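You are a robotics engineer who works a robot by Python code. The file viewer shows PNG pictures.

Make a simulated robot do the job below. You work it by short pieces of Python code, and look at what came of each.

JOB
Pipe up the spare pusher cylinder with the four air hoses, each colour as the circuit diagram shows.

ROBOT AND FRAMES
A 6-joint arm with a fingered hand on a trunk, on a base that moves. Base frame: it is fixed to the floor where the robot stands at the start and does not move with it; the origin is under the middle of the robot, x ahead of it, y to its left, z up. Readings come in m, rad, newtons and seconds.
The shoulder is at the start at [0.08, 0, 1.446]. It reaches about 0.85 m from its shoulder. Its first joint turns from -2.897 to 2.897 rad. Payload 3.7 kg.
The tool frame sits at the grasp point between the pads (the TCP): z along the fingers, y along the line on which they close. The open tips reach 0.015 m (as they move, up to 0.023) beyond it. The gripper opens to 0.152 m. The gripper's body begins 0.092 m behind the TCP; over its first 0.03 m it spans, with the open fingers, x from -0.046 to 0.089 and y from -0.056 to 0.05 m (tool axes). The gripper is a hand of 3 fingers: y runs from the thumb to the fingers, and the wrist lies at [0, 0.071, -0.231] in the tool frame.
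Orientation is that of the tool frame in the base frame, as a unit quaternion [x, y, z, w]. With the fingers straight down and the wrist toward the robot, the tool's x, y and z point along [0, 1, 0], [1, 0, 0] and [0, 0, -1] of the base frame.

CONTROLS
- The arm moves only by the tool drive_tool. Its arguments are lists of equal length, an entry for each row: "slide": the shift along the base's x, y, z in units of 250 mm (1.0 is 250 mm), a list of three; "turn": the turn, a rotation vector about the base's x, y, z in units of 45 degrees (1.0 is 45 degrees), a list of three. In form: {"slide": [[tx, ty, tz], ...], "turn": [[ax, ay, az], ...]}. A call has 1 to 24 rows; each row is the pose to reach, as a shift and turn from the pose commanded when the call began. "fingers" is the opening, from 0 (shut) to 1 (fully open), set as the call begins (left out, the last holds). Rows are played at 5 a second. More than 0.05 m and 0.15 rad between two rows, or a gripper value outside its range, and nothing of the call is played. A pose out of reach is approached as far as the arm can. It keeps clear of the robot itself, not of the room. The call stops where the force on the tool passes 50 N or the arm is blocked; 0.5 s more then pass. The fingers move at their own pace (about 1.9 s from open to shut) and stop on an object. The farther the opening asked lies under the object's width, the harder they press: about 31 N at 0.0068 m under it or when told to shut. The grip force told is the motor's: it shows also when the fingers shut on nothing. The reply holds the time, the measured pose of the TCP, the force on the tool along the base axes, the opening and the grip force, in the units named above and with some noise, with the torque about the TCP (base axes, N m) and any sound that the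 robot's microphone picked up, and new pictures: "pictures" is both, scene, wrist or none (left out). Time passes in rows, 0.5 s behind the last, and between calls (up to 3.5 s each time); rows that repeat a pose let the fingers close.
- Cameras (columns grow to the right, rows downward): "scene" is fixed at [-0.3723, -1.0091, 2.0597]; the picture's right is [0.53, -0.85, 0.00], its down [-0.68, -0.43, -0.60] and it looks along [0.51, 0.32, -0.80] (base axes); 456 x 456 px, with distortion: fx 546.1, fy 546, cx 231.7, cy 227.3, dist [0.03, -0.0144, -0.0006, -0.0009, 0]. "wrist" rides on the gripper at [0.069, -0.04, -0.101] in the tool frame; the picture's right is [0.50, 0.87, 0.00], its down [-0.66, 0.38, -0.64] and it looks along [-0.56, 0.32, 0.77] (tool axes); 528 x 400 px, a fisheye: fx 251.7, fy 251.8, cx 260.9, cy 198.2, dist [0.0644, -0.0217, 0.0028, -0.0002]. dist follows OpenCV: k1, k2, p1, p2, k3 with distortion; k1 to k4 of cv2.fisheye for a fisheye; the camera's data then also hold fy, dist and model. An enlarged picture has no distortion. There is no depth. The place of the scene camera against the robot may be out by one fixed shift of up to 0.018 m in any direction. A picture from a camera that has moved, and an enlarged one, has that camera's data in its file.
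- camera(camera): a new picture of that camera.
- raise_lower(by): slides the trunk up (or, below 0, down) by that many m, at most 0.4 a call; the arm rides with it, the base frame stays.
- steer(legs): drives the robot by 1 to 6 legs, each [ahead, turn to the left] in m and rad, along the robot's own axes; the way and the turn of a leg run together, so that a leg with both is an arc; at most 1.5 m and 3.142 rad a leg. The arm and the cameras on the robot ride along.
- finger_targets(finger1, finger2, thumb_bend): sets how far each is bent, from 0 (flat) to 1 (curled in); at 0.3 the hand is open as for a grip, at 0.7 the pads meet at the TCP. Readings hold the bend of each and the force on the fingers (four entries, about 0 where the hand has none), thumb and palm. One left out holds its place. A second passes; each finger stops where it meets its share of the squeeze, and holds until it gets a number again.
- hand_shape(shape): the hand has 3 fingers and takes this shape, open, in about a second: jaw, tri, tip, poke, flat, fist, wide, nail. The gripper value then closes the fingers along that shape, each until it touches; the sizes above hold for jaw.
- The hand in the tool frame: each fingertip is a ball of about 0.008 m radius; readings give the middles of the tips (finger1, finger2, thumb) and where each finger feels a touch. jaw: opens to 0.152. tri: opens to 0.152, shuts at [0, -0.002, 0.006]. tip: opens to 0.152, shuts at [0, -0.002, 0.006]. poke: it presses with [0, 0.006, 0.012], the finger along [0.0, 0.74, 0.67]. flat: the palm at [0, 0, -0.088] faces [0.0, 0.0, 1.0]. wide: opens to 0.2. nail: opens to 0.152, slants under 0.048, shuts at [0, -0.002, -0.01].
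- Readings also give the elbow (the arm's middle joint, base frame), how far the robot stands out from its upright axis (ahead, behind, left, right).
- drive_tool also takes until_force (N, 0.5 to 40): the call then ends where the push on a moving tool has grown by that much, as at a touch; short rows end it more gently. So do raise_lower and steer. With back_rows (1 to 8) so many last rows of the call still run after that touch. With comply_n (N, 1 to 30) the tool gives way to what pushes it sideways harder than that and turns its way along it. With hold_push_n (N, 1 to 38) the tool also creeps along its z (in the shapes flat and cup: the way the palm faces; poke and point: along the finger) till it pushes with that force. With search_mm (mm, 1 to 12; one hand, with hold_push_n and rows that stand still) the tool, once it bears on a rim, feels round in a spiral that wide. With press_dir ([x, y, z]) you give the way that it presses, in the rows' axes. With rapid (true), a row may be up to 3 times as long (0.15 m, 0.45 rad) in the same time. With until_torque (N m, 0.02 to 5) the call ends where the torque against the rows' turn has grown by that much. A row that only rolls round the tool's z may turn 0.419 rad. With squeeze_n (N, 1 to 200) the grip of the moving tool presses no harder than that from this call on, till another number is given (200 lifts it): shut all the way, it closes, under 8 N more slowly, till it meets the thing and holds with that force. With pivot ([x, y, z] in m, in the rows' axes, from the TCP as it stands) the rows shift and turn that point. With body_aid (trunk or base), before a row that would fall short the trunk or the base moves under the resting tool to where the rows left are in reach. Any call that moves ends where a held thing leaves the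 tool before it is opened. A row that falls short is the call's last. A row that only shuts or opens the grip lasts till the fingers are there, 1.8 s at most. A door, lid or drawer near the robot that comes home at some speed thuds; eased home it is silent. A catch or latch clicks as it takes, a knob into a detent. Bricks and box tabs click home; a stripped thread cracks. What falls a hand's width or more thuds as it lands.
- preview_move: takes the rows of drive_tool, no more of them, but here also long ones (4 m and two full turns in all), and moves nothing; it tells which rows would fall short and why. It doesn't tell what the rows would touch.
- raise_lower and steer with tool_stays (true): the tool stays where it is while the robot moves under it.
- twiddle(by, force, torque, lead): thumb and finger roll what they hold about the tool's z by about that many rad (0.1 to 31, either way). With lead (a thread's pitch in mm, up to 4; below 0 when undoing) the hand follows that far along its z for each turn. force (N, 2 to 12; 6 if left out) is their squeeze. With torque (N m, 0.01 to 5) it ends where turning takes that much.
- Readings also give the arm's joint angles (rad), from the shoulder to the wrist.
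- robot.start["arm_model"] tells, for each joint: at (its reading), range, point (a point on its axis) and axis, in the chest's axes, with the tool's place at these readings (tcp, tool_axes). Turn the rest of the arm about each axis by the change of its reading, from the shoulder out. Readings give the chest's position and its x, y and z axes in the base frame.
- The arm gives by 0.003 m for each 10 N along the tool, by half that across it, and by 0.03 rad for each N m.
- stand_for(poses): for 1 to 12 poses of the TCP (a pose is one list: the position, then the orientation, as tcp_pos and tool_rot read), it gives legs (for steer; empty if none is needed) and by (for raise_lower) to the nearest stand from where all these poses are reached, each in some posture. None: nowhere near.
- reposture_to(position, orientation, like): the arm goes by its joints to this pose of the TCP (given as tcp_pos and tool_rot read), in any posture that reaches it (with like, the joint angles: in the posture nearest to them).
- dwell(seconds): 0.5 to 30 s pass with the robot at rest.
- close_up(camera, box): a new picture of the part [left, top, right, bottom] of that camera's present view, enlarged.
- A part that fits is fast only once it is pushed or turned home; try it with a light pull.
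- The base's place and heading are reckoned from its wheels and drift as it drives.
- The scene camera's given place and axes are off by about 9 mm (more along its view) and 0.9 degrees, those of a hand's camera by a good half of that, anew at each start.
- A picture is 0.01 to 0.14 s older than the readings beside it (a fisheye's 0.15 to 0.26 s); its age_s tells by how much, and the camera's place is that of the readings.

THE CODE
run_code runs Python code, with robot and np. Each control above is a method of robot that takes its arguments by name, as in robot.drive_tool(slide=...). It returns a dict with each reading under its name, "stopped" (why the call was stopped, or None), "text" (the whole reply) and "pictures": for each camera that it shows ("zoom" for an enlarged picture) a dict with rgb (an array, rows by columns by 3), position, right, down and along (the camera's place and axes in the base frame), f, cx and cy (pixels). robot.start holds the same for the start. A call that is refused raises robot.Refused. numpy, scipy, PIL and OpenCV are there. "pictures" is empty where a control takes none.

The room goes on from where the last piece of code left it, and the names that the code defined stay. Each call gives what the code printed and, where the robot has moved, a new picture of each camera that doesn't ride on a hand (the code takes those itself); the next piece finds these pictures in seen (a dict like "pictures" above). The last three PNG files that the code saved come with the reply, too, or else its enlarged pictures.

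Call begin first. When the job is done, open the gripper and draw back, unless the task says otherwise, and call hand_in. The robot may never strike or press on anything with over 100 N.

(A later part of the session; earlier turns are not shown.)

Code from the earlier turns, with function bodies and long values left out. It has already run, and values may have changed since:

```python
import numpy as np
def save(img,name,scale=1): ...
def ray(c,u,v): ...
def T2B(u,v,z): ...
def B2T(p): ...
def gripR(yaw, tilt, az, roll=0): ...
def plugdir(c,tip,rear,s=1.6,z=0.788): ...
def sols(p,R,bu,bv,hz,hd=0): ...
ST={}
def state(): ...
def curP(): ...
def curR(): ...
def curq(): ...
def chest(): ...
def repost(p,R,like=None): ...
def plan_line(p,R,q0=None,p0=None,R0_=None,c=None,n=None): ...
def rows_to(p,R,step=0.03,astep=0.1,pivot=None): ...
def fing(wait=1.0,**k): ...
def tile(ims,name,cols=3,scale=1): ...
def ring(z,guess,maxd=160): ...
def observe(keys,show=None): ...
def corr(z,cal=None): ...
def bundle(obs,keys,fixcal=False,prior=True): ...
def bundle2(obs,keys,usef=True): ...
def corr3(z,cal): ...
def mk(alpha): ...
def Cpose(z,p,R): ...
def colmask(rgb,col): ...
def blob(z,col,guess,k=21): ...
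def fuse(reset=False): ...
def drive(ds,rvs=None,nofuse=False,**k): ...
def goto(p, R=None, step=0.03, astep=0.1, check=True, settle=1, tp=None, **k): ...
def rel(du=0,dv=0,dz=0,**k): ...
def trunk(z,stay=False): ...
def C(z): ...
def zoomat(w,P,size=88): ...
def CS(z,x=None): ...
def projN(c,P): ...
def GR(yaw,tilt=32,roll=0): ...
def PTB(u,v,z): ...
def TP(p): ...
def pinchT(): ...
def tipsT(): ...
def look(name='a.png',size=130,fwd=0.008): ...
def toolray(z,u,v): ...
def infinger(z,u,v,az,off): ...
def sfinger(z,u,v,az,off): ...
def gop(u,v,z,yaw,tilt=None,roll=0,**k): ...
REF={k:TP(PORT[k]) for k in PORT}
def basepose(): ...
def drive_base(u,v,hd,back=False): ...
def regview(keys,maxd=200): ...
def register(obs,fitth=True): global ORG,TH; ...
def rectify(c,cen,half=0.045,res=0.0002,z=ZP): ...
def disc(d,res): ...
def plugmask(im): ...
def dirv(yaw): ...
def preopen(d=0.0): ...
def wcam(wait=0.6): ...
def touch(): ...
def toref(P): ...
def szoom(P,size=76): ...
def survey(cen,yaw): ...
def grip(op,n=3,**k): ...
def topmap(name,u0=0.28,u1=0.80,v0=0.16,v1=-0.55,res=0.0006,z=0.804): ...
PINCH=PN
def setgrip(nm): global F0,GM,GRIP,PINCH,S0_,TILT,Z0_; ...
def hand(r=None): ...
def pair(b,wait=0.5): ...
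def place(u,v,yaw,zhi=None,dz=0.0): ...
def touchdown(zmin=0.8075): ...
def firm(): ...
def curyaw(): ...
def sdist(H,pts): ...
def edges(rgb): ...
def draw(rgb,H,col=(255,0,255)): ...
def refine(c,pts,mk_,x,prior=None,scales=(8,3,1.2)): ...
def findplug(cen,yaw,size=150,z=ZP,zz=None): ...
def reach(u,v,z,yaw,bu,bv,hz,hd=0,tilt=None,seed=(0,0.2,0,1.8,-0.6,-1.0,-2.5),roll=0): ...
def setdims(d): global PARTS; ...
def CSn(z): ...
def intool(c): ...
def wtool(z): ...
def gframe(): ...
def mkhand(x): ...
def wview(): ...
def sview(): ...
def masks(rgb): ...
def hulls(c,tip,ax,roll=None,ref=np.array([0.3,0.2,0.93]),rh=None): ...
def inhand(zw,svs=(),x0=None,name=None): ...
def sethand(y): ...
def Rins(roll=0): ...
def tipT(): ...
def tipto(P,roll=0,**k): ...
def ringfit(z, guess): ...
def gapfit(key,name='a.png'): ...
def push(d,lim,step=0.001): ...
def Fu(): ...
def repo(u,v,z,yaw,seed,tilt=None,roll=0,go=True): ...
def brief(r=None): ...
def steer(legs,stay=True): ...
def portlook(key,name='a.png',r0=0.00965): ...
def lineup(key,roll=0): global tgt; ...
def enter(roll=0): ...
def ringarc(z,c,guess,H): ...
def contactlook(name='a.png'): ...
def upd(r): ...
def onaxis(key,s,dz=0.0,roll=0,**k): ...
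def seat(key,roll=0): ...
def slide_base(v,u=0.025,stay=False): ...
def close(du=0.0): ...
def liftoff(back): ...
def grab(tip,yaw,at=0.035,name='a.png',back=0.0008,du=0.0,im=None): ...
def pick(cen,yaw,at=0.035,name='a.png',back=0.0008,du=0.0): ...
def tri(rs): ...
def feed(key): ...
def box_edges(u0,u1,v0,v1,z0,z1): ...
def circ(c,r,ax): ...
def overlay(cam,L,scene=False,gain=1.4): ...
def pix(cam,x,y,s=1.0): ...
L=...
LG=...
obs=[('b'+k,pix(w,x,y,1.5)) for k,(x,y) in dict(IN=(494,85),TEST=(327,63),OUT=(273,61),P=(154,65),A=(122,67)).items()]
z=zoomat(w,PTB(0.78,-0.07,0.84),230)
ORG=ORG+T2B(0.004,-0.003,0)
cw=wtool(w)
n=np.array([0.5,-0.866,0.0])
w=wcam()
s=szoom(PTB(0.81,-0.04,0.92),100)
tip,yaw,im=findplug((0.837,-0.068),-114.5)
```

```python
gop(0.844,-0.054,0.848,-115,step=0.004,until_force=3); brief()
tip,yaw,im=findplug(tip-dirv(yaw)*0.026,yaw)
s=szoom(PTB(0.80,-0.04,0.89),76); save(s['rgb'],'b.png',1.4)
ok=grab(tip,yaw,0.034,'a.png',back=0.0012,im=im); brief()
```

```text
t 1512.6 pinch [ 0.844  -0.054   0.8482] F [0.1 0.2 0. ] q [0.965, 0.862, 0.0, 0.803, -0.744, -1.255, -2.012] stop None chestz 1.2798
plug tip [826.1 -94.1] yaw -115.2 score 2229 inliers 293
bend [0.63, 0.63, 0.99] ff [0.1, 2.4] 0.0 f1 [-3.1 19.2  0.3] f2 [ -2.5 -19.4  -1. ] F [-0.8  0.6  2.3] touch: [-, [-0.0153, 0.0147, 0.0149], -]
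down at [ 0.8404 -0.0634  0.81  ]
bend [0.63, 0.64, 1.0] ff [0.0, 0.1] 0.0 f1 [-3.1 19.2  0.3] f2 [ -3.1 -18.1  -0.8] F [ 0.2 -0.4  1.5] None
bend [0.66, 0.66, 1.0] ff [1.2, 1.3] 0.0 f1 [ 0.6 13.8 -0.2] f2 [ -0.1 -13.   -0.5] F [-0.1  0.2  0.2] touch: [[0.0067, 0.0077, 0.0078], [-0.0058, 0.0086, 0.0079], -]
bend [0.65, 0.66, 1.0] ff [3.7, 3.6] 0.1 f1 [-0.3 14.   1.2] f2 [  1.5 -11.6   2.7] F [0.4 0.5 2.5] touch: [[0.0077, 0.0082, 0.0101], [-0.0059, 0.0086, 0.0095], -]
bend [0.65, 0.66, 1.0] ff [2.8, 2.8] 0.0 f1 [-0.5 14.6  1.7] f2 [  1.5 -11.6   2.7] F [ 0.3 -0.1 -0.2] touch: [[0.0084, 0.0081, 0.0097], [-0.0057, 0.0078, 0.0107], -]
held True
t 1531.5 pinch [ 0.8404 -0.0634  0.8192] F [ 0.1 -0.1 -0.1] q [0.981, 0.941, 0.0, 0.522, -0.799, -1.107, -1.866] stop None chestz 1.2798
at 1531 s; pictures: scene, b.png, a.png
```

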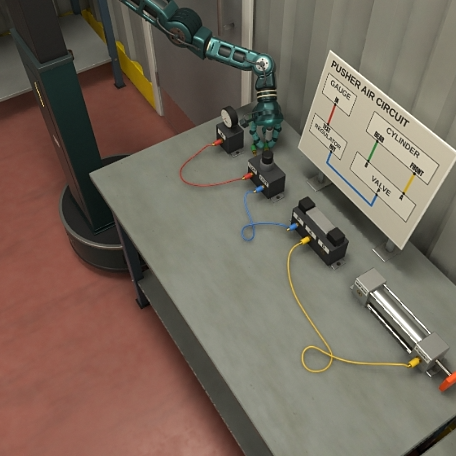

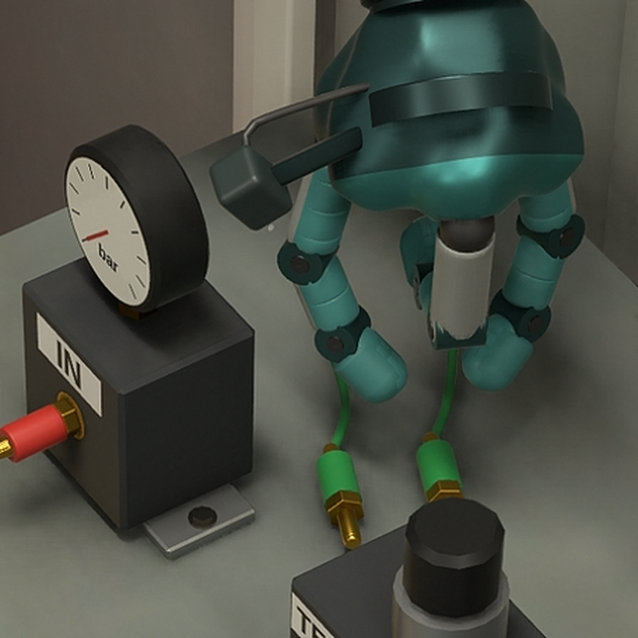

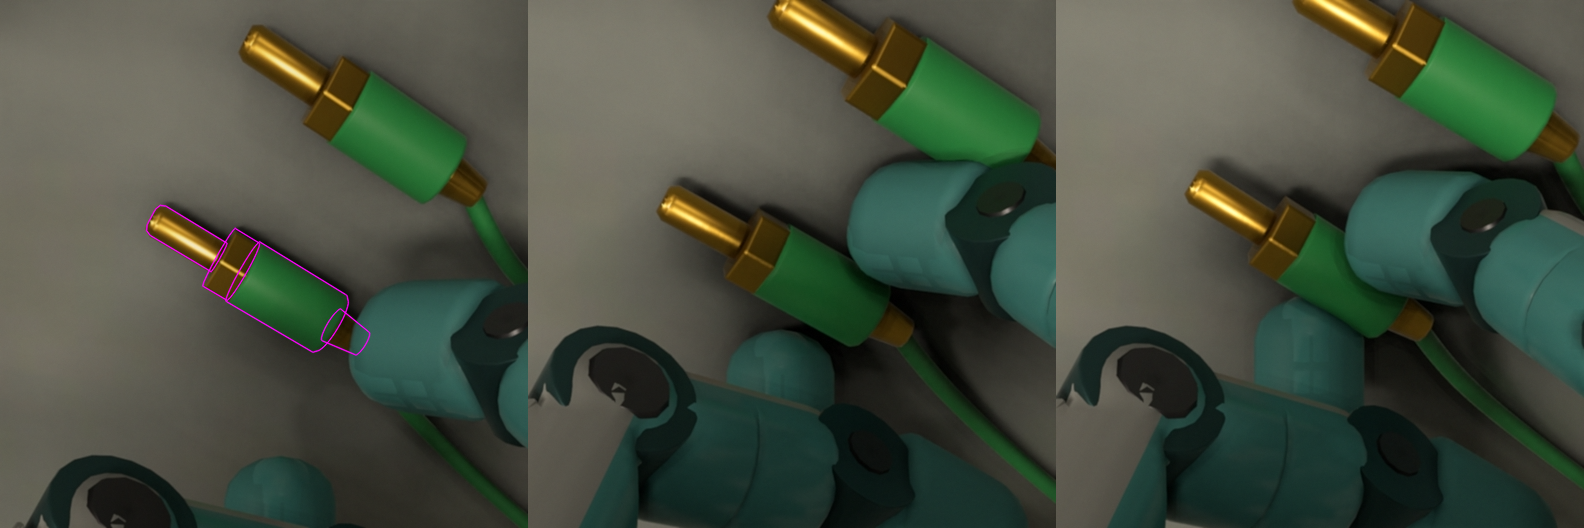

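```python
rel(dz=0.004,step=0.002); a=look('a.png',200)['rgb']; firm(); b=look('a.png',200)['rgb']; zw=wview(); y=inhand(zw,name='b.png'); tile([a,b],'a.png',2)
```

```text
bend [0.67, 0.67, 1.0] ff [11.8, 11.7] 0.0 f1 [ 1.1 12.4  1.3] f2 [  1.1 -11.6   1.8] F [ 0.4  0.1 -0. ] touch: [[0.0068, 0.007, 0.0088], [-0.0055, 0.0071, 0.0084], -]
in hand: tip fwd 36.2 right -1.6 up -9.2  yaw(right) -2.1 pitch(up) -5.7 [ 0.07 -0.11 57.22  0.01] [475]
at 1538 s; pictures: scene, b.png, a.png
```

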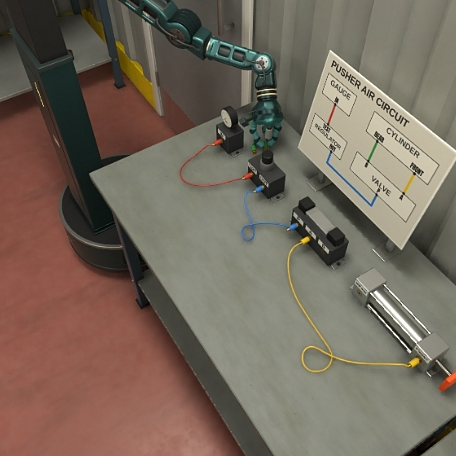

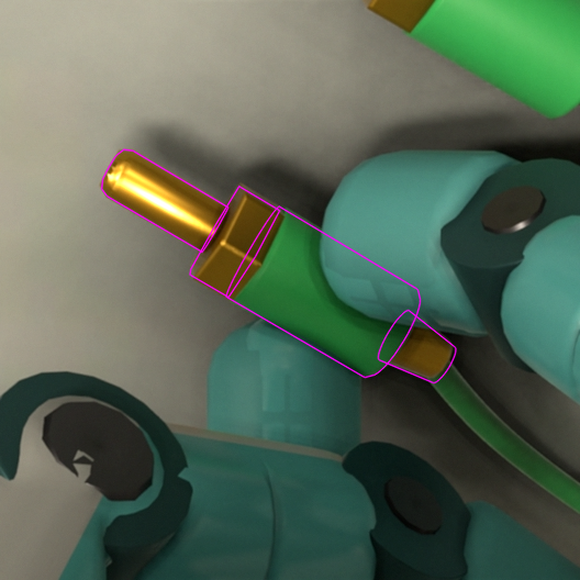

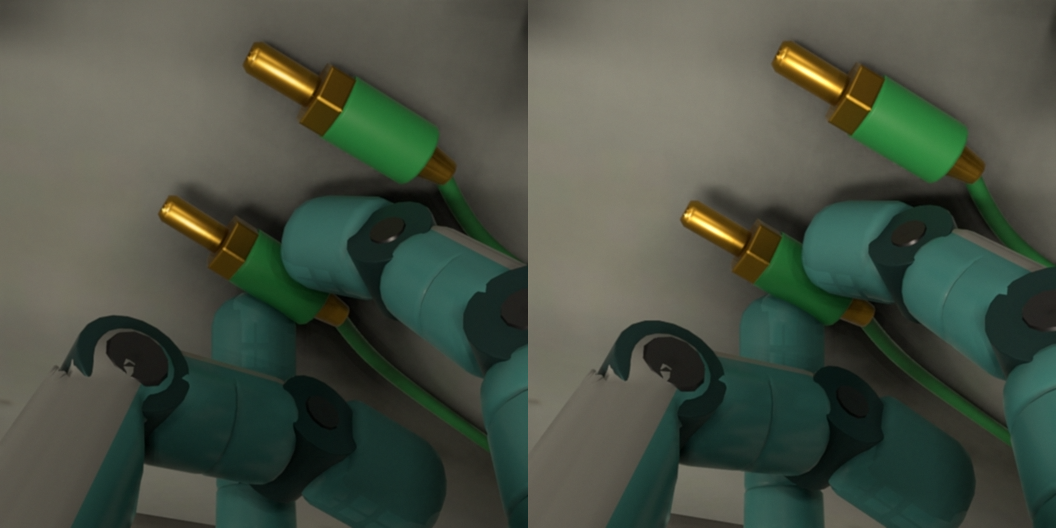

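```python
gop(0.838,-0.065,0.96,-115,step=0.014,settle=0); 
gop(0.815,-0.072,1.10,-115,step=0.016,settle=0); a=szoom(PTB(0.83,-0.03,0.92),120)['rgb']
r=upd(robot.raise_lower(by=0.195)); fuse(True); brief(); hand()
b=szoom(PTB(0.82,-0.05,0.92),120)['rgb']; upd(robot.dwell(seconds=1)); c=szoom(PTB(0.82,-0.05,0.92),120)['rgb']
tile([a,b,c],'a.png',3,1.1); save(wcam()['rgb'],'b.png',1.3)
```

```text
t 1545.4 pinch [ 0.8136 -0.0718  1.2946] F [-0.1 -0.3 -0.2] q [1.03, 1.168, 0.0, 1.138, -0.672, -1.712, -2.47] stop None chestz 1.4724
bend [0.67, 0.67, 1.0] ff [11.7, 11.6] 0.0 f1 [ 1.1 12.4  1.3] f2 [  1.1 -11.6   1.8] F [-0.1 -0.3 -0.2] touch: [[0.0069, 0.0069, 0.0093], [-0.0062, 0.0068, 0.0079], -]
at 1547 s; pictures: scene, a.png, b.png
```

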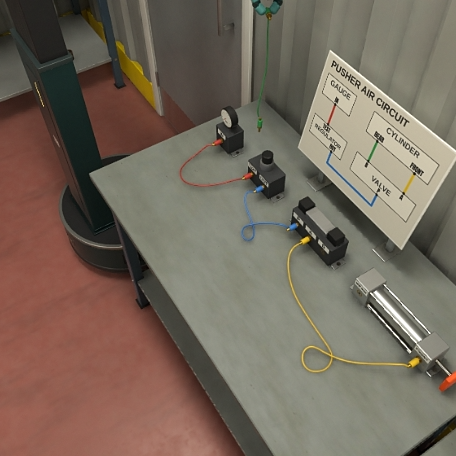

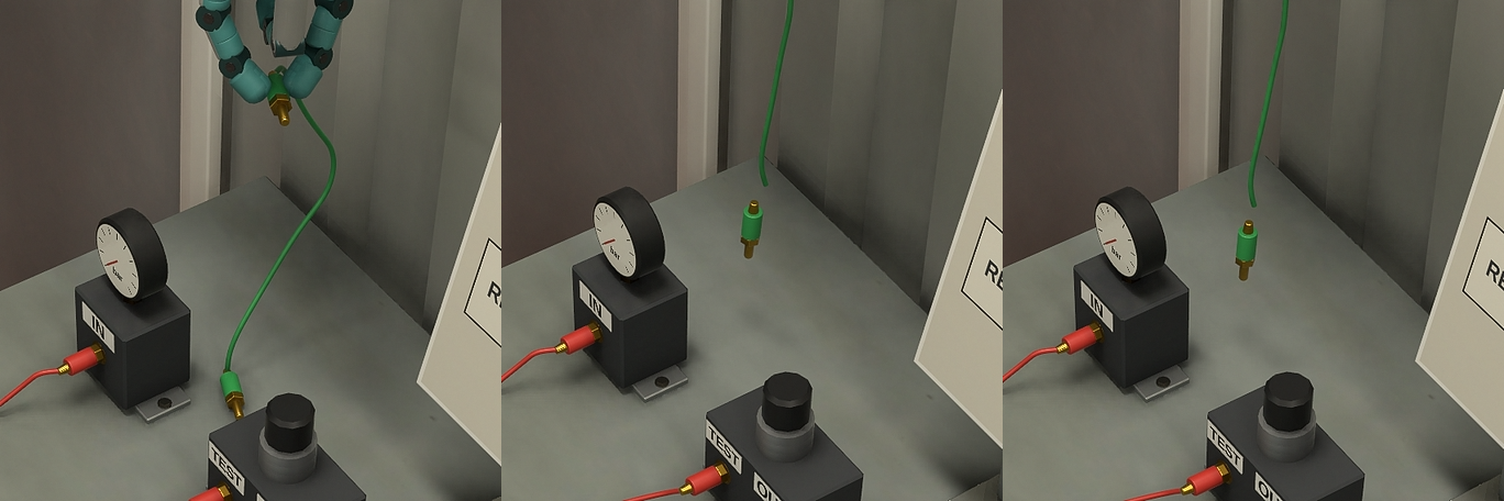

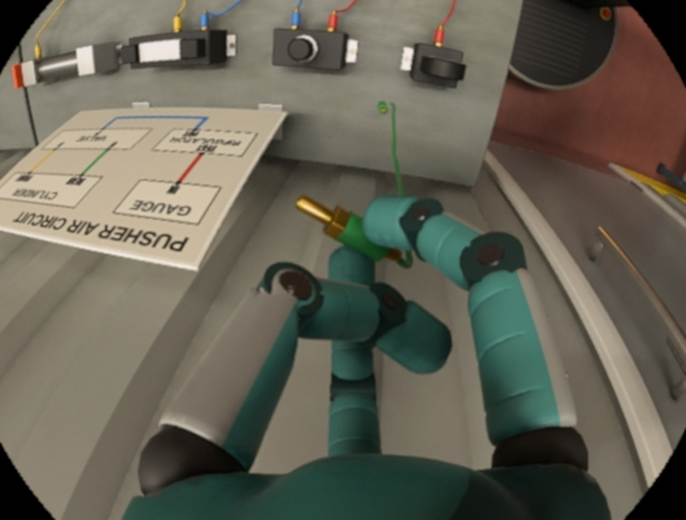

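```python
bu,bv,h=basepose(); hz=ST['chest position'][2]
for P in [(0.80,-0.09,1.38,-110,12),(0.78,-0.10,1.39,-105,15),(0.62,-0.11,1.39,-115,15),(0.55,-0.10,1.37,-120,20),(0.50,-0.08,1.35,-120,20)]:
    print(P,reach(*P[:4],bu+0.08,bv,hz,h,tilt=P[4],seed=curq()))
gop(0.79,-0.10,1.385,-108,tilt=14,step=0.006,astep=0.03); brief()
gop(0.62,-0.11,1.385,-118,tilt=15,step=0.008,astep=0.03); brief(); hand()
save(szoom(PTB(0.68,-0.09,0.95),120)['rgb'],'a.png')
```

```text
(0.8, -0.09, 1.38, -110, 12) [ 1.2   1.25  1.32 -0.57 -1.77 -2.76] e=0.000 el=1.40
(0.78, -0.1, 1.39, -105, 15) [ 1.24  1.23  1.39 -0.49 -1.73 -2.85] e=0.000 el=1.39
(0.62, -0.11, 1.39, -115, 15) [ 1.53  1.22  1.44 -0.4  -1.74 -2.92] e=0.000 el=1.39
(0.55, -0.1, 1.37, -120, 20) [ 1.64  1.1   1.6  -0.4  -1.69 -2.95] e=0.000 el=1.35
(0.5, -0.08, 1.35, -120, 20) [ 1.75  1.03  1.69 -0.3  -1.69 -3.  ] e=0.000 el=1.33
t 1554.9 pinch [ 0.791  -0.0996  1.3851] F [ 0.3 -0.1 -0.4] q [1.075, 1.314, 0.0, 1.136, -0.632, -1.67, -2.655] stop None chestz 1.4723
t 1560.0 pinch [ 0.6202 -0.1099  1.3848] F [ 0.3 -0.1 -0.4] q [1.363, 1.223, 0.0, 1.396, -0.562, -1.756, -2.81] stop None chestz 1.4723
bend [0.67, 0.67, 1.0] ff [11.6, 11.4] 0.0 f1 [ 1.1 12.4  1.3] f2 [  1.7 -11.2   0.9] F [ 0.3 -0.1 -0.4] touch: [[0.0071, 0.0073, 0.0091], [-0.0057, 0.0064, 0.0074], -]
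at 1560 s; pictures: scene, a.png
```

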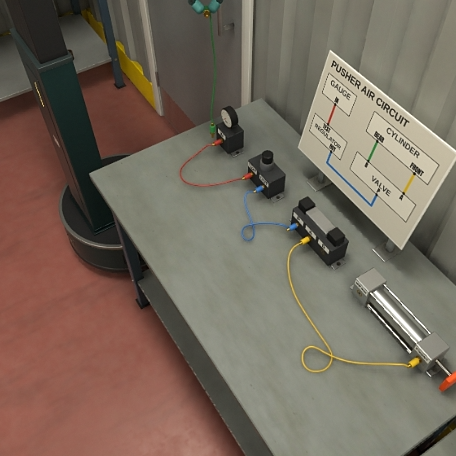

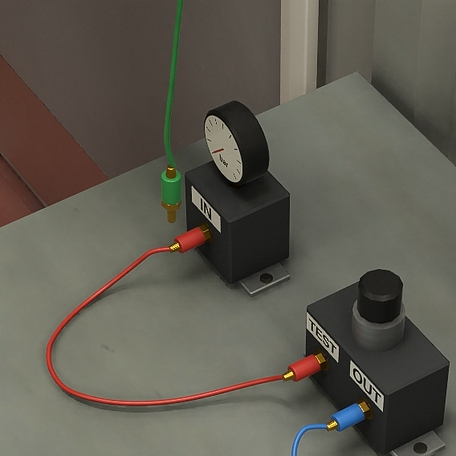

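```python
steer([[-0.17,0]],stay=False)
bu,bv,h=basepose(); hz=ST['chest position'][2]
for su,sv,hd in [(bu+0.08,bv,0),(0.11,0.48,0),(0.03,0.40,-90)]:
    q0=curq().copy(); q0[0]=np.radians(hd+60); print(reach(0.42,-0.05,1.35,-118,su,sv,hz,hd,tilt=22,seed=q0))
gop(0.42,-0.05,1.35,-118,tilt=22,step=0.008,astep=0.03); brief()
steer([[0.03-basepose()[0],0]],stay=True); hand()
```

```text
t 1563.1 pinch [ 0.454  -0.1077  1.3858] F [ 0.3 -0.1 -0.4] q [1.363, 1.223, 0.0, 1.396, -0.562, -1.756, -2.81] stop None chestz 1.4736
base [0.325 0.48  0.238]
[ 1.56  0.95  1.92 -0.45 -1.82 -3.  ] e=0.002 el=1.30
[ 0.93  1.11  1.42 -0.94 -1.74 -2.59] e=0.000 el=1.35
[-1.09  1.15  1.31 -1.25 -1.95 -2.39] e=0.000 el=1.37
t 1565.6 pinch [ 0.4203 -0.0501  1.3496] F [ 0.3 -0.1 -0.4] q [1.374, 0.962, 0.0, 1.88, -0.616, -1.822, -2.95] stop None chestz 1.4723
t 1572.3 pinch [ 0.4306 -0.0492  1.3492] F [ 0.3 -0.1 -0.4] q [0.82, 1.239, 0.0, 1.073, -0.995, -1.676, -2.363] stop None chestz 1.4726
base [0.038 0.483 0.181]
bend [0.67, 0.67, 1.0] ff [11.4, 11.3] 0.1 f1 [ 1.1 12.4  1.3] f2 [  1.7 -11.2   0.9] F [ 0.3 -0.1 -0.4] touch: [[0.0071, 0.0072, 0.0082], [-0.0066, 0.007, 0.0082], -]
at 1572 s; pictures: scene
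```

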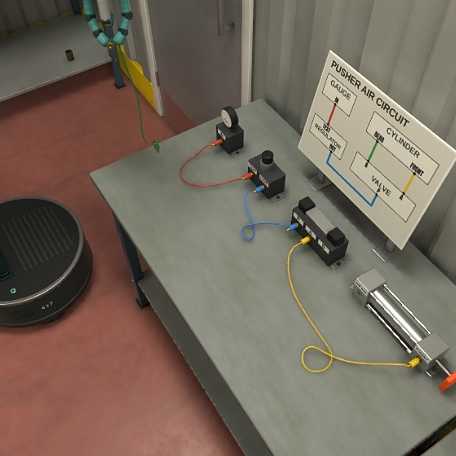

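```python
gop(0.44,-0.02,1.35,-95,tilt=22,step=0.008,astep=0.04)
steer([[0,-90-basepose()[2]]],stay=True); hand()
bu,bv,h=basepose()
z=robot.close_up(camera='scene',box=[0,60,280,340])['pictures']['zoom']
w=wcam()
L=[np.linspace((0.32,0.14,0.8),(0.97,0.14,0.8),30),np.linspace((0.32,0.14,0.8),(0.32,-1.0,0.8),30)]
tile([overlay(w,L+LG,gain=1.0),overlay(z,L+[circ((bu,bv,0.0),0.268,2)],True,1.2)],'a.png',2,1.5)
```

```text
t 1591.4 pinch [ 0.4511 -0.0107  1.3503] F [ 0.3 -0.1 -0.4] q [-0.981, 1.103, 0.0, 1.447, -0.897, -1.724, -2.627] stop None chestz 1.4727
base [  0.043   0.479 -88.972]
bend [0.67, 0.67, 1.0] ff [11.1, 11.0] 0.0 f1 [ 1.1 12.4  1.3] f2 [  1.6 -10.4  -0.1] F [ 0.3 -0.1 -0.4] touch: [[0.007, 0.0069, 0.0086], [-0.006, 0.0071, 0.008], -]
at 1592 s; pictures: scene, a.png
```

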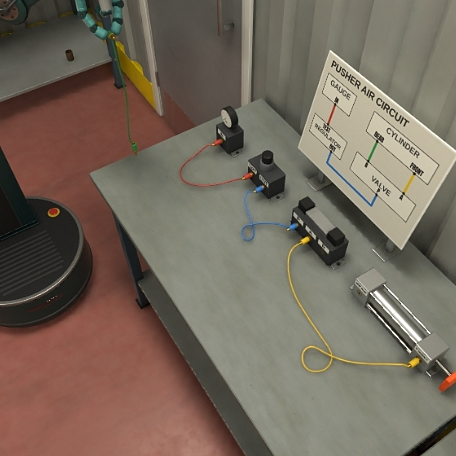

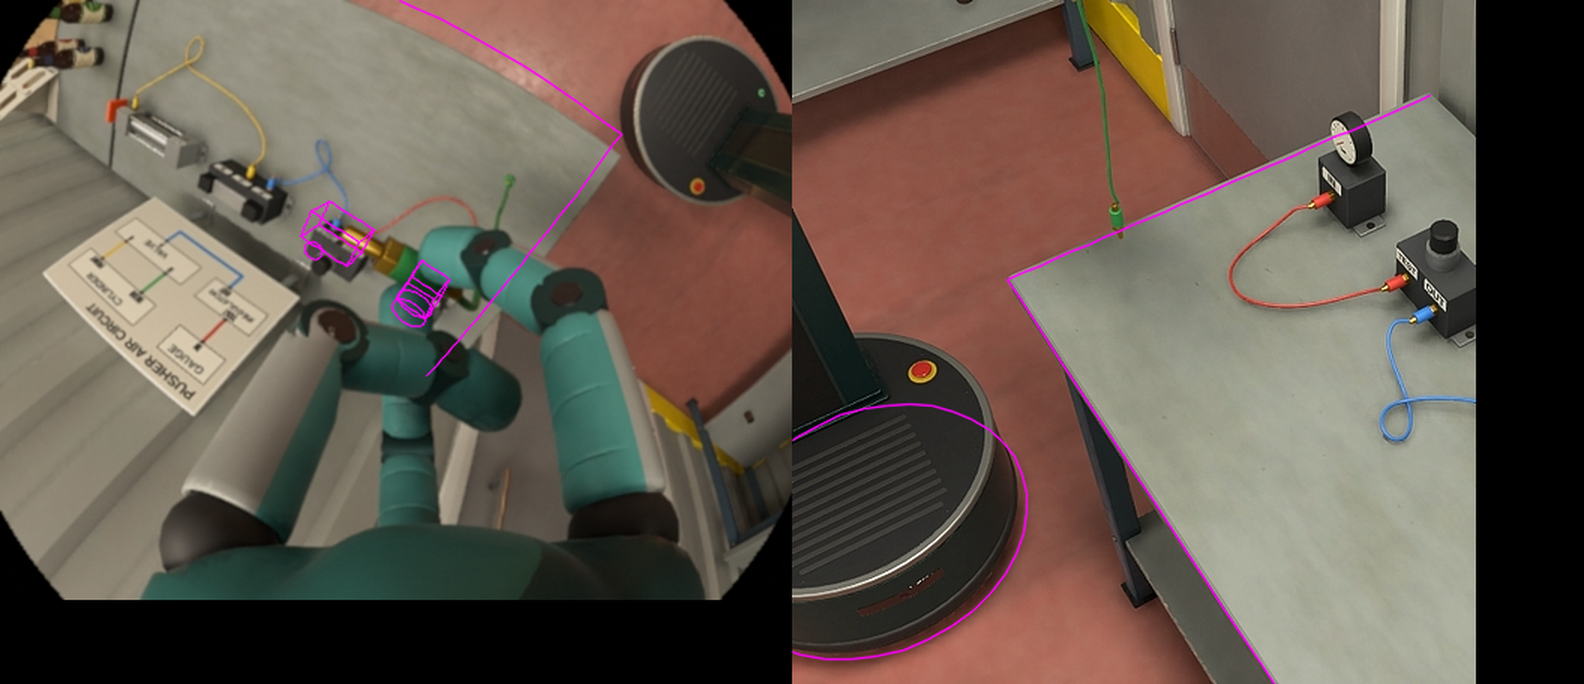

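```python
REF['corner']=np.array([0.32,0.14,0.80]); REF['bFRONT']=REF['FRONT']+[-0.0175,0,0]
obs=[(k,pix(w,x,y,1.5)) for k,(x,y) in dict(corner=(620,157),bA=(251,172),bP=(270,185),bFRONT=(135,104),bOUT=(335,224)).items()]
register(obs); brief()
save(overlay(w,L+LG,gain=1.0),'a.png',1.5)
```

```text
registered [0.0364 0.0218 0.0092] res [('corner', 3.6), ('bA', 1.7), ('bP', 0.9), ('bFRONT', 5.2), ('bOUT', 3.6)] base [  0.014   0.463 -89.497]
t 1592.0 pinch [ 0.4177 -0.0305  1.3503] F [ 0.3  0.1 -0.5] q [-0.979, 1.103, 0.0, 1.447, -0.897, -1.724, -2.627] stop None chestz 1.4726
at 1592 s; pictures: a.png
```

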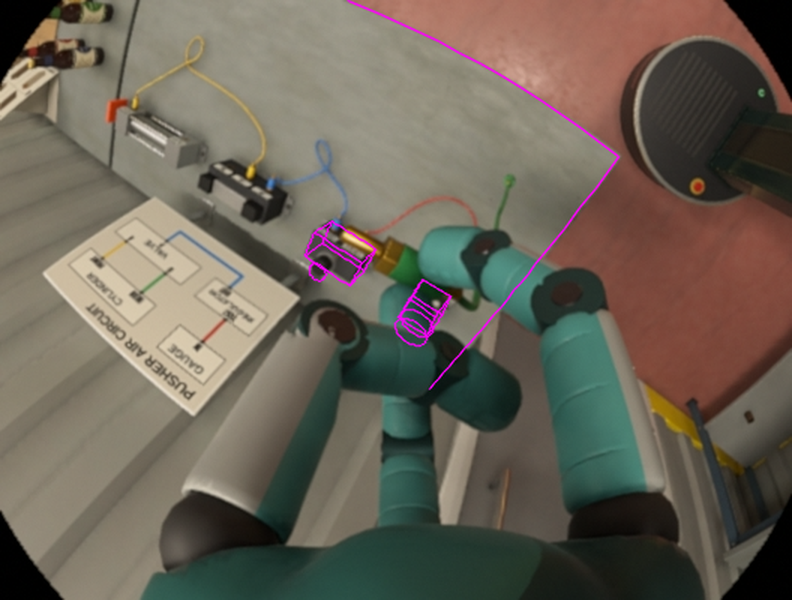

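```python
gop(0.47,0.03,1.35,-82,tilt=22,step=0.008,astep=0.04)
slide_base(0.0,0.025); hand()
bu,bv,h=basepose()
gop(0.53,bv-0.08-0.12,1.35,-52,tilt=22,step=0.01,astep=0.04); brief()
slide_base(-0.33,0.025); hand()
bu,bv,h=basepose()
gop(0.53,bv-0.08+0.22,1.34,-8,tilt=22,step=0.01,astep=0.04); brief()
z=robot.close_up(camera='scene',box=[0,160,296,456])['pictures']['zoom']; w=wcam()
tile([overlay(w,L+LG,gain=1.0),overlay(z,L+[circ((bu,bv,0.0),0.268,2)],True,1.2)],'a.png',2,1.5)
```

```text
t 1600.5 pinch [ 0.486  -0.4077  1.3524] F [ 0.3  0.1 -0.5] q [-1.105, 1.08, 0.0, 1.517, -0.831, -1.719, -2.693] stop None chestz 1.4729
base [  0.024   0.018 -88.924]
bend [0.67, 0.67, 1.0] ff [11.1, 10.9] 0.0 f1 [ 1.1 12.4  1.3] f2 [  1.6 -10.4  -0.1] F [ 0.3  0.1 -0.5] touch: [[0.0077, 0.007, 0.008], [-0.0064, 0.0074, 0.0079], -]
t 1606.3 pinch [ 0.5305 -0.182   1.3497] F [ 0.3  0.1 -0.5] q [-1.525, 0.967, 0.0, 1.864, -0.796, -1.852, -2.892] stop None chestz 1.4726
t 1609.3 pinch [ 0.5333 -0.5204  1.3501] F [ 0.3  0.1 -0.5] q [-1.524, 0.967, 0.0, 1.864, -0.794, -1.852, -2.892] stop None chestz 1.4734
base [  0.028  -0.306 -89.267]
bend [0.67, 0.67, 1.0] ff [11.0, 10.7] 0.0 f1 [ 1.1 12.4  1.3] f2 [  1.8 -11.   -0.7] F [ 0.3  0.1 -0.5] touch: [[0.0071, 0.0071, 0.0076], [-0.0061, 0.0067, 0.0079], -]
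t 1617.9 pinch [ 0.5301 -0.1653  1.3403] F [ 0.3  0.1 -0.5] q [-2.162, 0.963, 0.0, 1.794, -0.66, -1.761, -2.88] stop None chestz 1.4723
at 1618 s; pictures: scene, a.png
```

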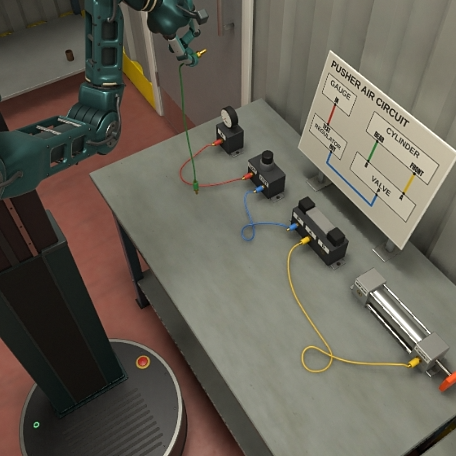

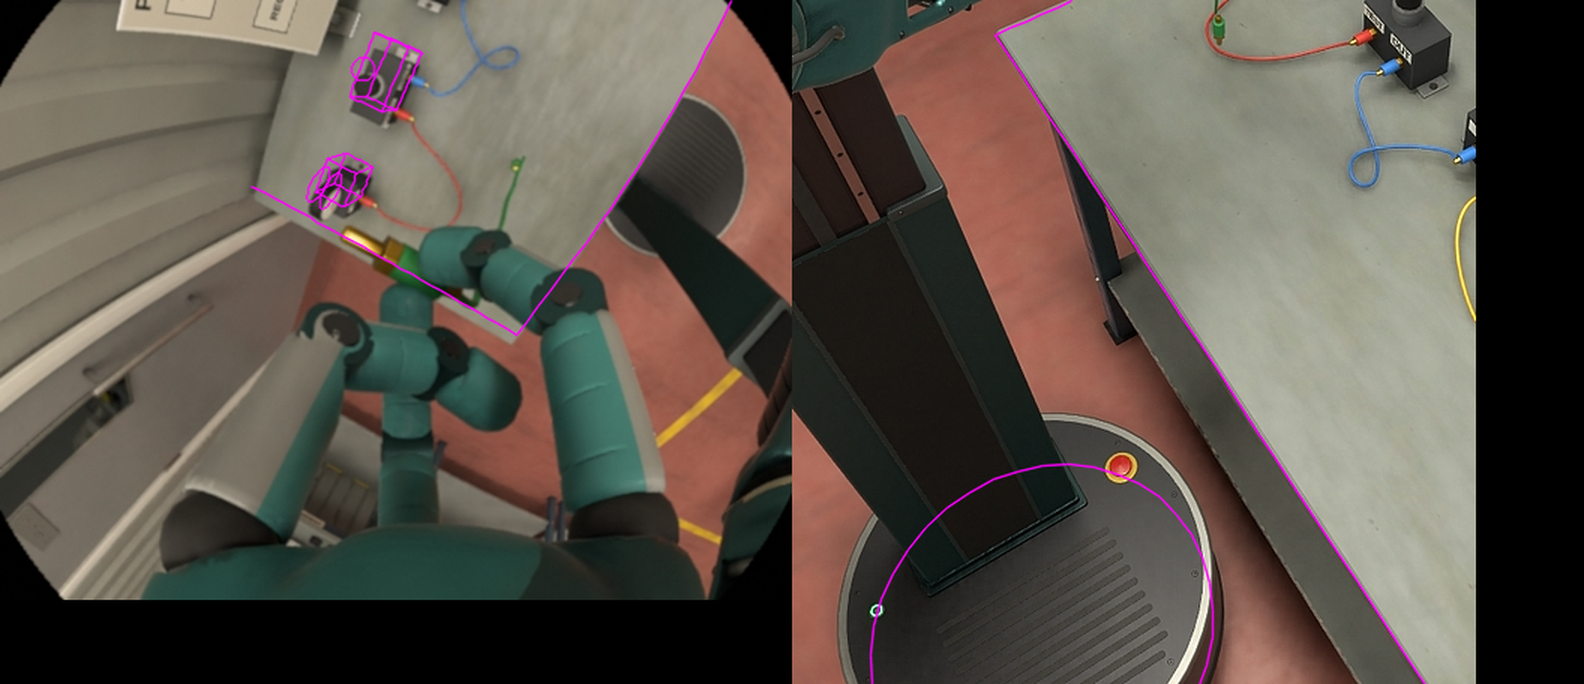

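```python
obs=[(k,pix(w,x,y,1.5)) for k,(x,y) in dict(corner=(514,344),bIN=(368,203),bTEST=(403,116),bOUT=(419,84)).items()]
register(obs)
slide_base(-0.675,0.028); hand()
gop(0.555,-0.44,1.32,-5,tilt=22,step=0.006,astep=0.04); brief()
upd(robot.dwell(seconds=3))
w=wcam(); 
Lp=[circ(REF[k],0.0095,0) for k in ('B','REAR')]+[circ(REF['b'+k],0.007,0) for k in ('A','P','OUT','TEST')]
save(overlay(w,L+Lp,gain=1.0),'a.png',2)
```

```text
registered [-0.0116  0.0232  0.0015] res [('corner', 0.5), ('bIN', 1.3), ('bTEST', 1.8), ('bOUT', 1.3)] base [  0.039  -0.328 -89.351]
t 1622.9 pinch [ 0.5386 -0.5431  1.3412] F [ 0.1 -0.  -0.6] q [-2.161, 0.963, 0.0, 1.794, -0.66, -1.761, -2.88] stop None chestz 1.4722
base [  0.031  -0.671 -90.898]
bend [0.67, 0.68, 1.0] ff [10.7, 10.2] 0.0 f1 [ 1.1 12.4  1.3] f2 [  1.8 -11.   -0.7] F [ 0.1 -0.  -0.6] touch: [[0.0065, 0.0068, 0.0086], [-0.0062, 0.0072, 0.0096], -]
   >>> out of reach, approached as far as the arm can: row 17 (row 17: the arm would meet the robot's body; short by 0.008 m and 0.0 rad)
off by 0.01317147751574841
t 1626.5 pinch [ 0.5532 -0.4528  1.3225] F [ 0.1 -0.  -0.6] q [-2.281, 1.021, 0.0, 1.508, -0.679, -1.595, -2.723] stop None chestz 1.4723
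at 1630 s; pictures: scene, a.png
```

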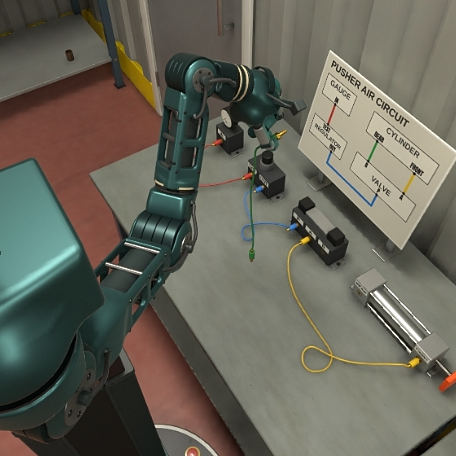

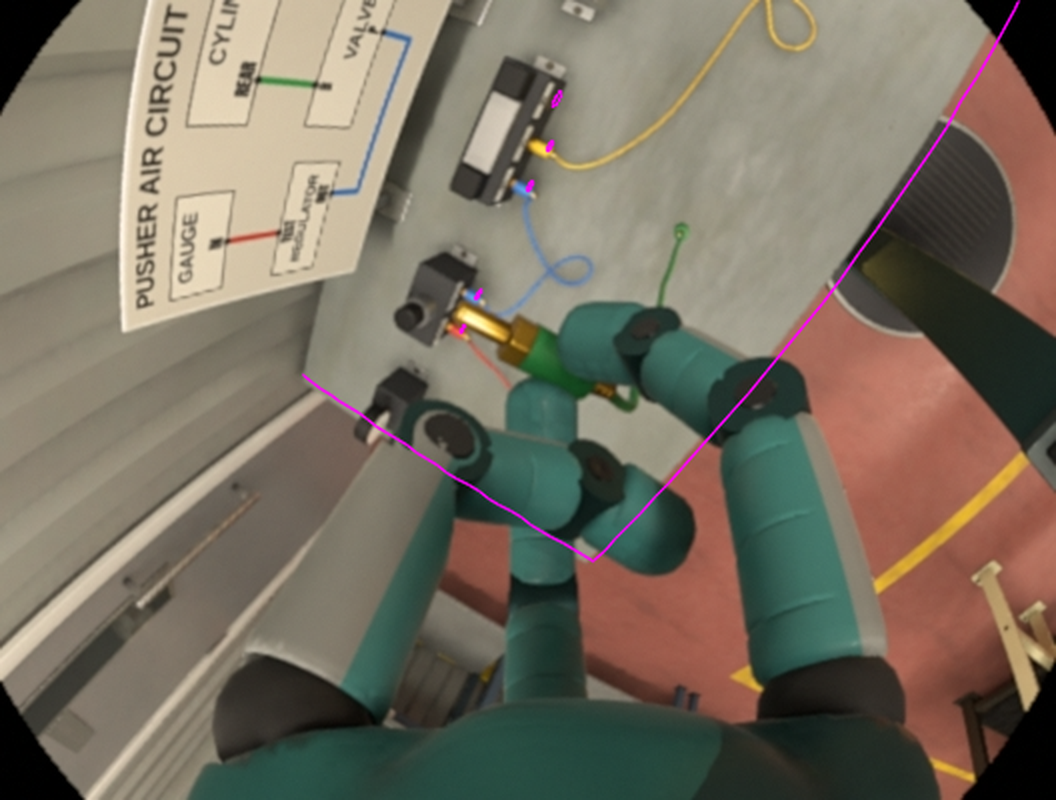

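```python
obs=[(k,pix(w,x,y,2)) for k,(x,y) in dict(bA=(539,148),bP=(521,187),bOUT=(469,296),bTEST=(455,330)).items()]
register(obs); brief()
gop(0.575,-0.46,1.32,-5,tilt=22,step=0.004,astep=0.04); brief()
r=upd(robot.raise_lower(by=-0.085,until_force=5)); fuse(True); brief()
ims=[]
for i in range(3):
    upd(robot.dwell(seconds=0.5)); ims.append(szoom(PTB(0.56,-0.45,0.83),90)['rgb'])
tile(ims,'a.png',3,0.9)
```

```text
registered [0.0086 0.0092 0.0035] res [('bA', 0.3), ('bP', 1.1), ('bOUT', 1.6), ('bTEST', 0.5)] base [  0.021  -0.678 -91.101]
t 1630.1 pinch [ 0.5441 -0.4614  1.3225] F [ 0.1  0.1 -0.7] q [-2.281, 1.021, 0.0, 1.51, -0.679, -1.595, -2.723] stop None chestz 1.4722
t 1632.6 pinch [ 0.5751 -0.4602  1.3202] F [ 0.1  0.1 -0.7] q [-2.241, 1.073, 0.0, 1.365, -0.635, -1.511, -2.688] stop None chestz 1.4722
t 1638.5 pinch [ 0.5747 -0.46    1.2345] F [ 0.1  0.1 -0.7] q [-2.241, 1.07, 0.0, 1.367, -0.635, -1.51, -2.686] stop None chestz 1.3895
at 1640 s; pictures: scene, a.png
```

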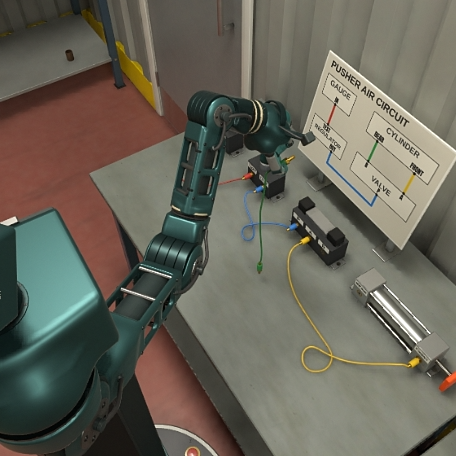

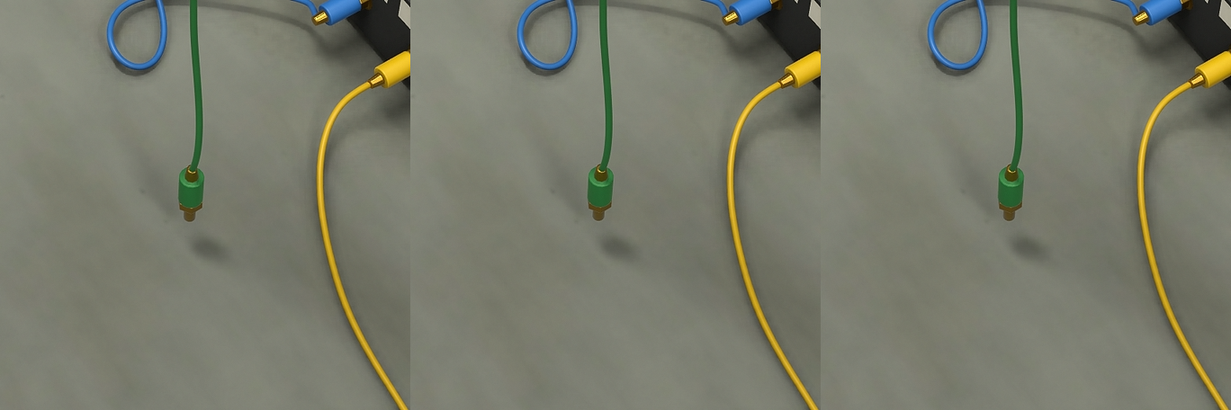

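```python
steer([[-0.08,0]],stay=True)
gop(0.565,-0.59,1.238,-12,tilt=22,step=0.004,astep=0.03); upd(robot.dwell(seconds=2)); brief()
a=szoom(PTB(0.54,-0.56,0.83),90)['rgb']
r=upd(robot.raise_lower(by=-0.03,until_force=5)); fuse(True); brief(); upd(robot.dwell(seconds=1))
b=szoom(PTB(0.54,-0.56,0.83),90)['rgb']; w=wcam(); tile([a,b,w['rgb']],'a.png',3,1.0)
```

```text
t 1642.4 pinch [ 0.577  -0.4654  1.2343] F [ 0.4 -0.5 -0.1] q [-2.105, 0.974, 0.0, 1.625, -0.522, -1.602, -2.841] stop None chestz 1.3881
base [  0.026  -0.601 -91.33 ]
t 1652.1 pinch [ 0.5653 -0.5897  1.2388] F [ 0.1  0.1 -0.4] q [-1.89, 0.904, 0.0, 1.864, -0.447, -1.73, -2.967] stop None chestz 1.3885
t 1654.5 pinch [ 0.5657 -0.5884  1.2081] F [ 0.1  0.1 -0.4] q [-1.89, 0.897, 0.0, 1.864, -0.445, -1.724, -2.964] stop None chestz 1.3613
at 1656 s; pictures: scene, a.png
```

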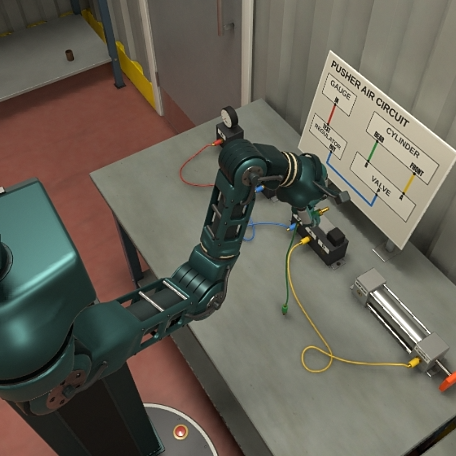

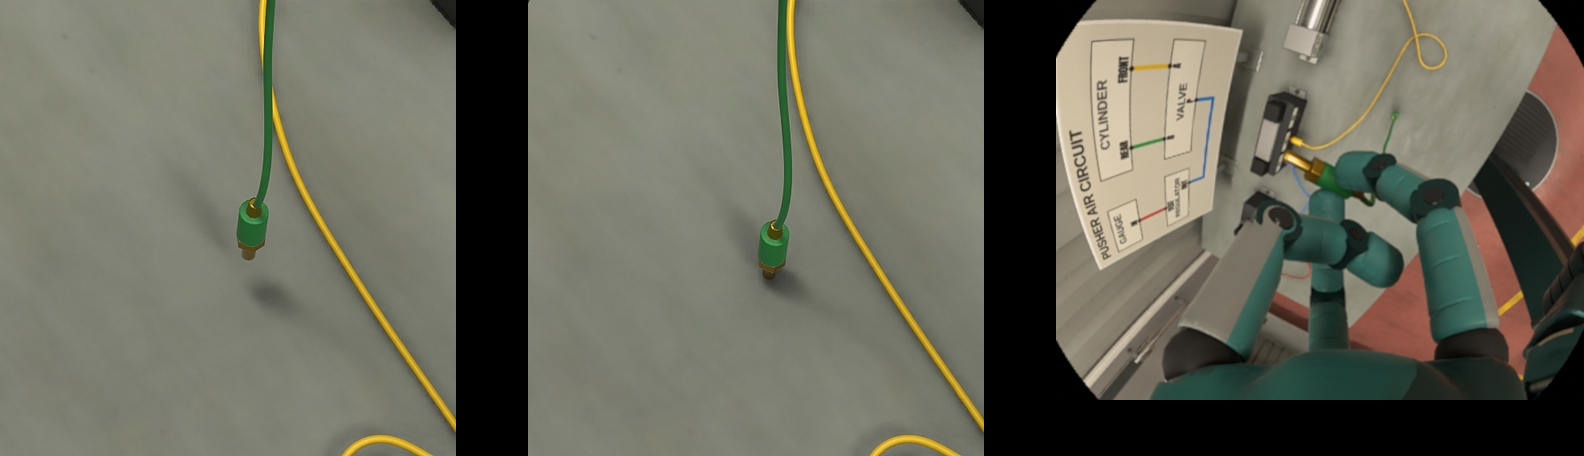

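```python
gop(0.565,-0.588,1.203,-12,tilt=22,step=0.002)
gop(0.515,-0.588,1.16,-12,tilt=22,step=0.005); upd(robot.dwell(seconds=0.5)); a=szoom(PTB(0.50,-0.55,0.83),110)['rgb']
gop(0.47,-0.575,1.105,-8,tilt=20,step=0.006); upd(robot.dwell(seconds=0.5)); b=szoom(PTB(0.50,-0.55,0.83),110)['rgb']
gop(0.47,-0.52,1.04,0,tilt=16,step=0.006); upd(robot.dwell(seconds=0.5)); c=szoom(PTB(0.50,-0.55,0.83),110)['rgb']
tile([a,b,c],'a.png',3,1.0); brief(); hand(); save(wcam()['rgb'],'b.png',1.3)
```

```text
t 1668.4 pinch [ 0.4698 -0.5198  1.0401] F [ 0.  -0.  -0.2] q [-2.058, 0.421, 0.0, 2.068, -0.382, -1.564, -2.864] stop None chestz 1.3613
bend [0.67, 0.68, 1.0] ff [8.9, 8.8] 0.1 f1 [ 0.5 11.5  0.1] f2 [  1.8 -11.   -0.7] F [ 0.  -0.  -0.2] touch: [[0.0058, 0.0067, 0.0091], [-0.0056, 0.007, 0.0087], -]
at 1669 s; pictures: scene, a.png, b.png
```

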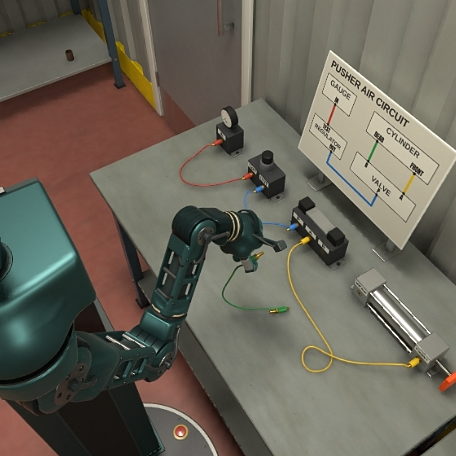

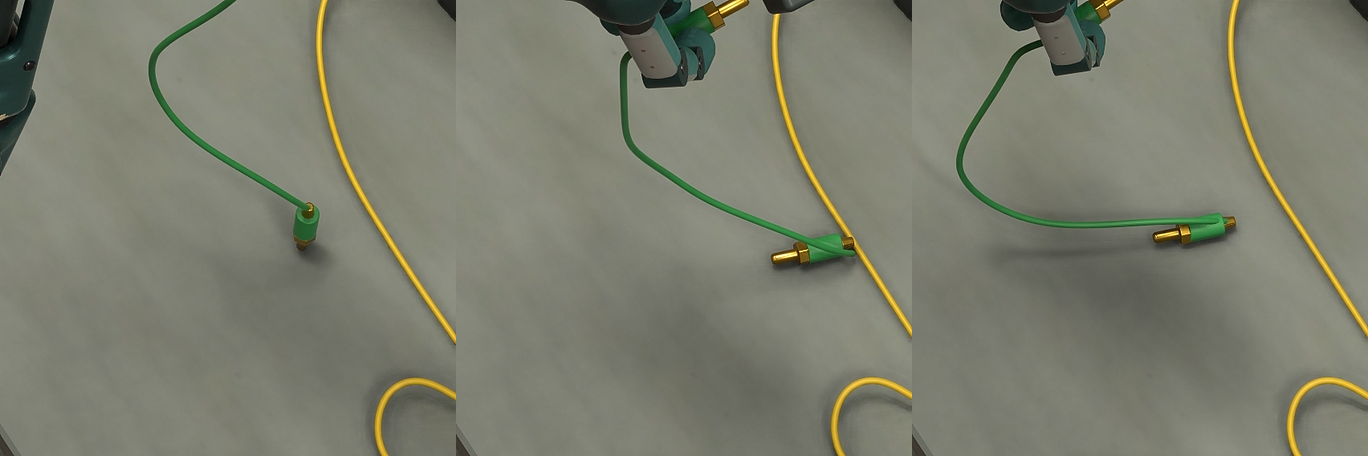

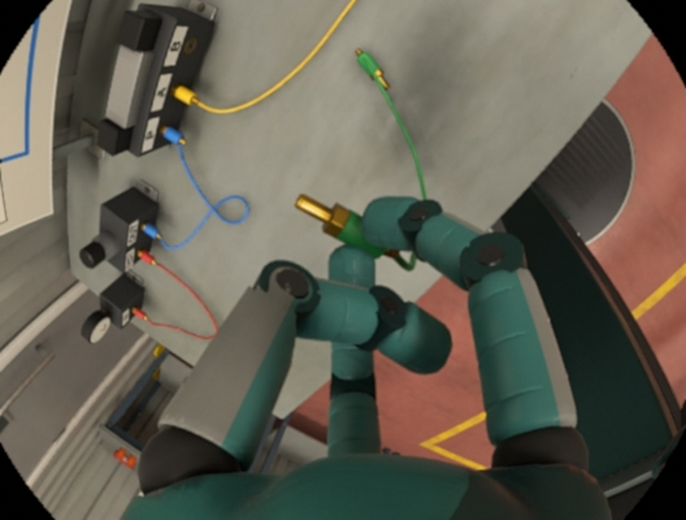

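```python
ims=[]
for P in [(0.48,-0.48,1.14),(0.48,-0.46,1.175),(0.48,-0.43,1.15),(0.49,-0.41,1.11)]:
    gop(*P,0,tilt=16,step=0.005); upd(robot.dwell(seconds=0.8)); ims.append(szoom(PTB(0.51,-0.53,0.83),100)['rgb'])
tile(ims,'a.png',4,0.85); brief(); hand(); save(wcam()['rgb'],'b.png',1.3)
```

```text
t 1683.3 pinch [ 0.49 -0.41  1.11] F [ 0.1  0.  -0.2] q [-2.264, 0.728, 0.0, 1.789, -0.543, -1.642, -2.766] stop None chestz 1.3613
bend [0.67, 0.68, 1.0] ff [8.6, 8.9] 0.0 f1 [ 0.5 11.5  0.1] f2 [  1.8 -11.   -0.7] F [ 0.1  0.  -0.2] touch: [[0.0056, 0.0068, 0.0092], [-0.0059, 0.0073, 0.009], -]
at 1684 s; pictures: scene, a.png, b.png
```

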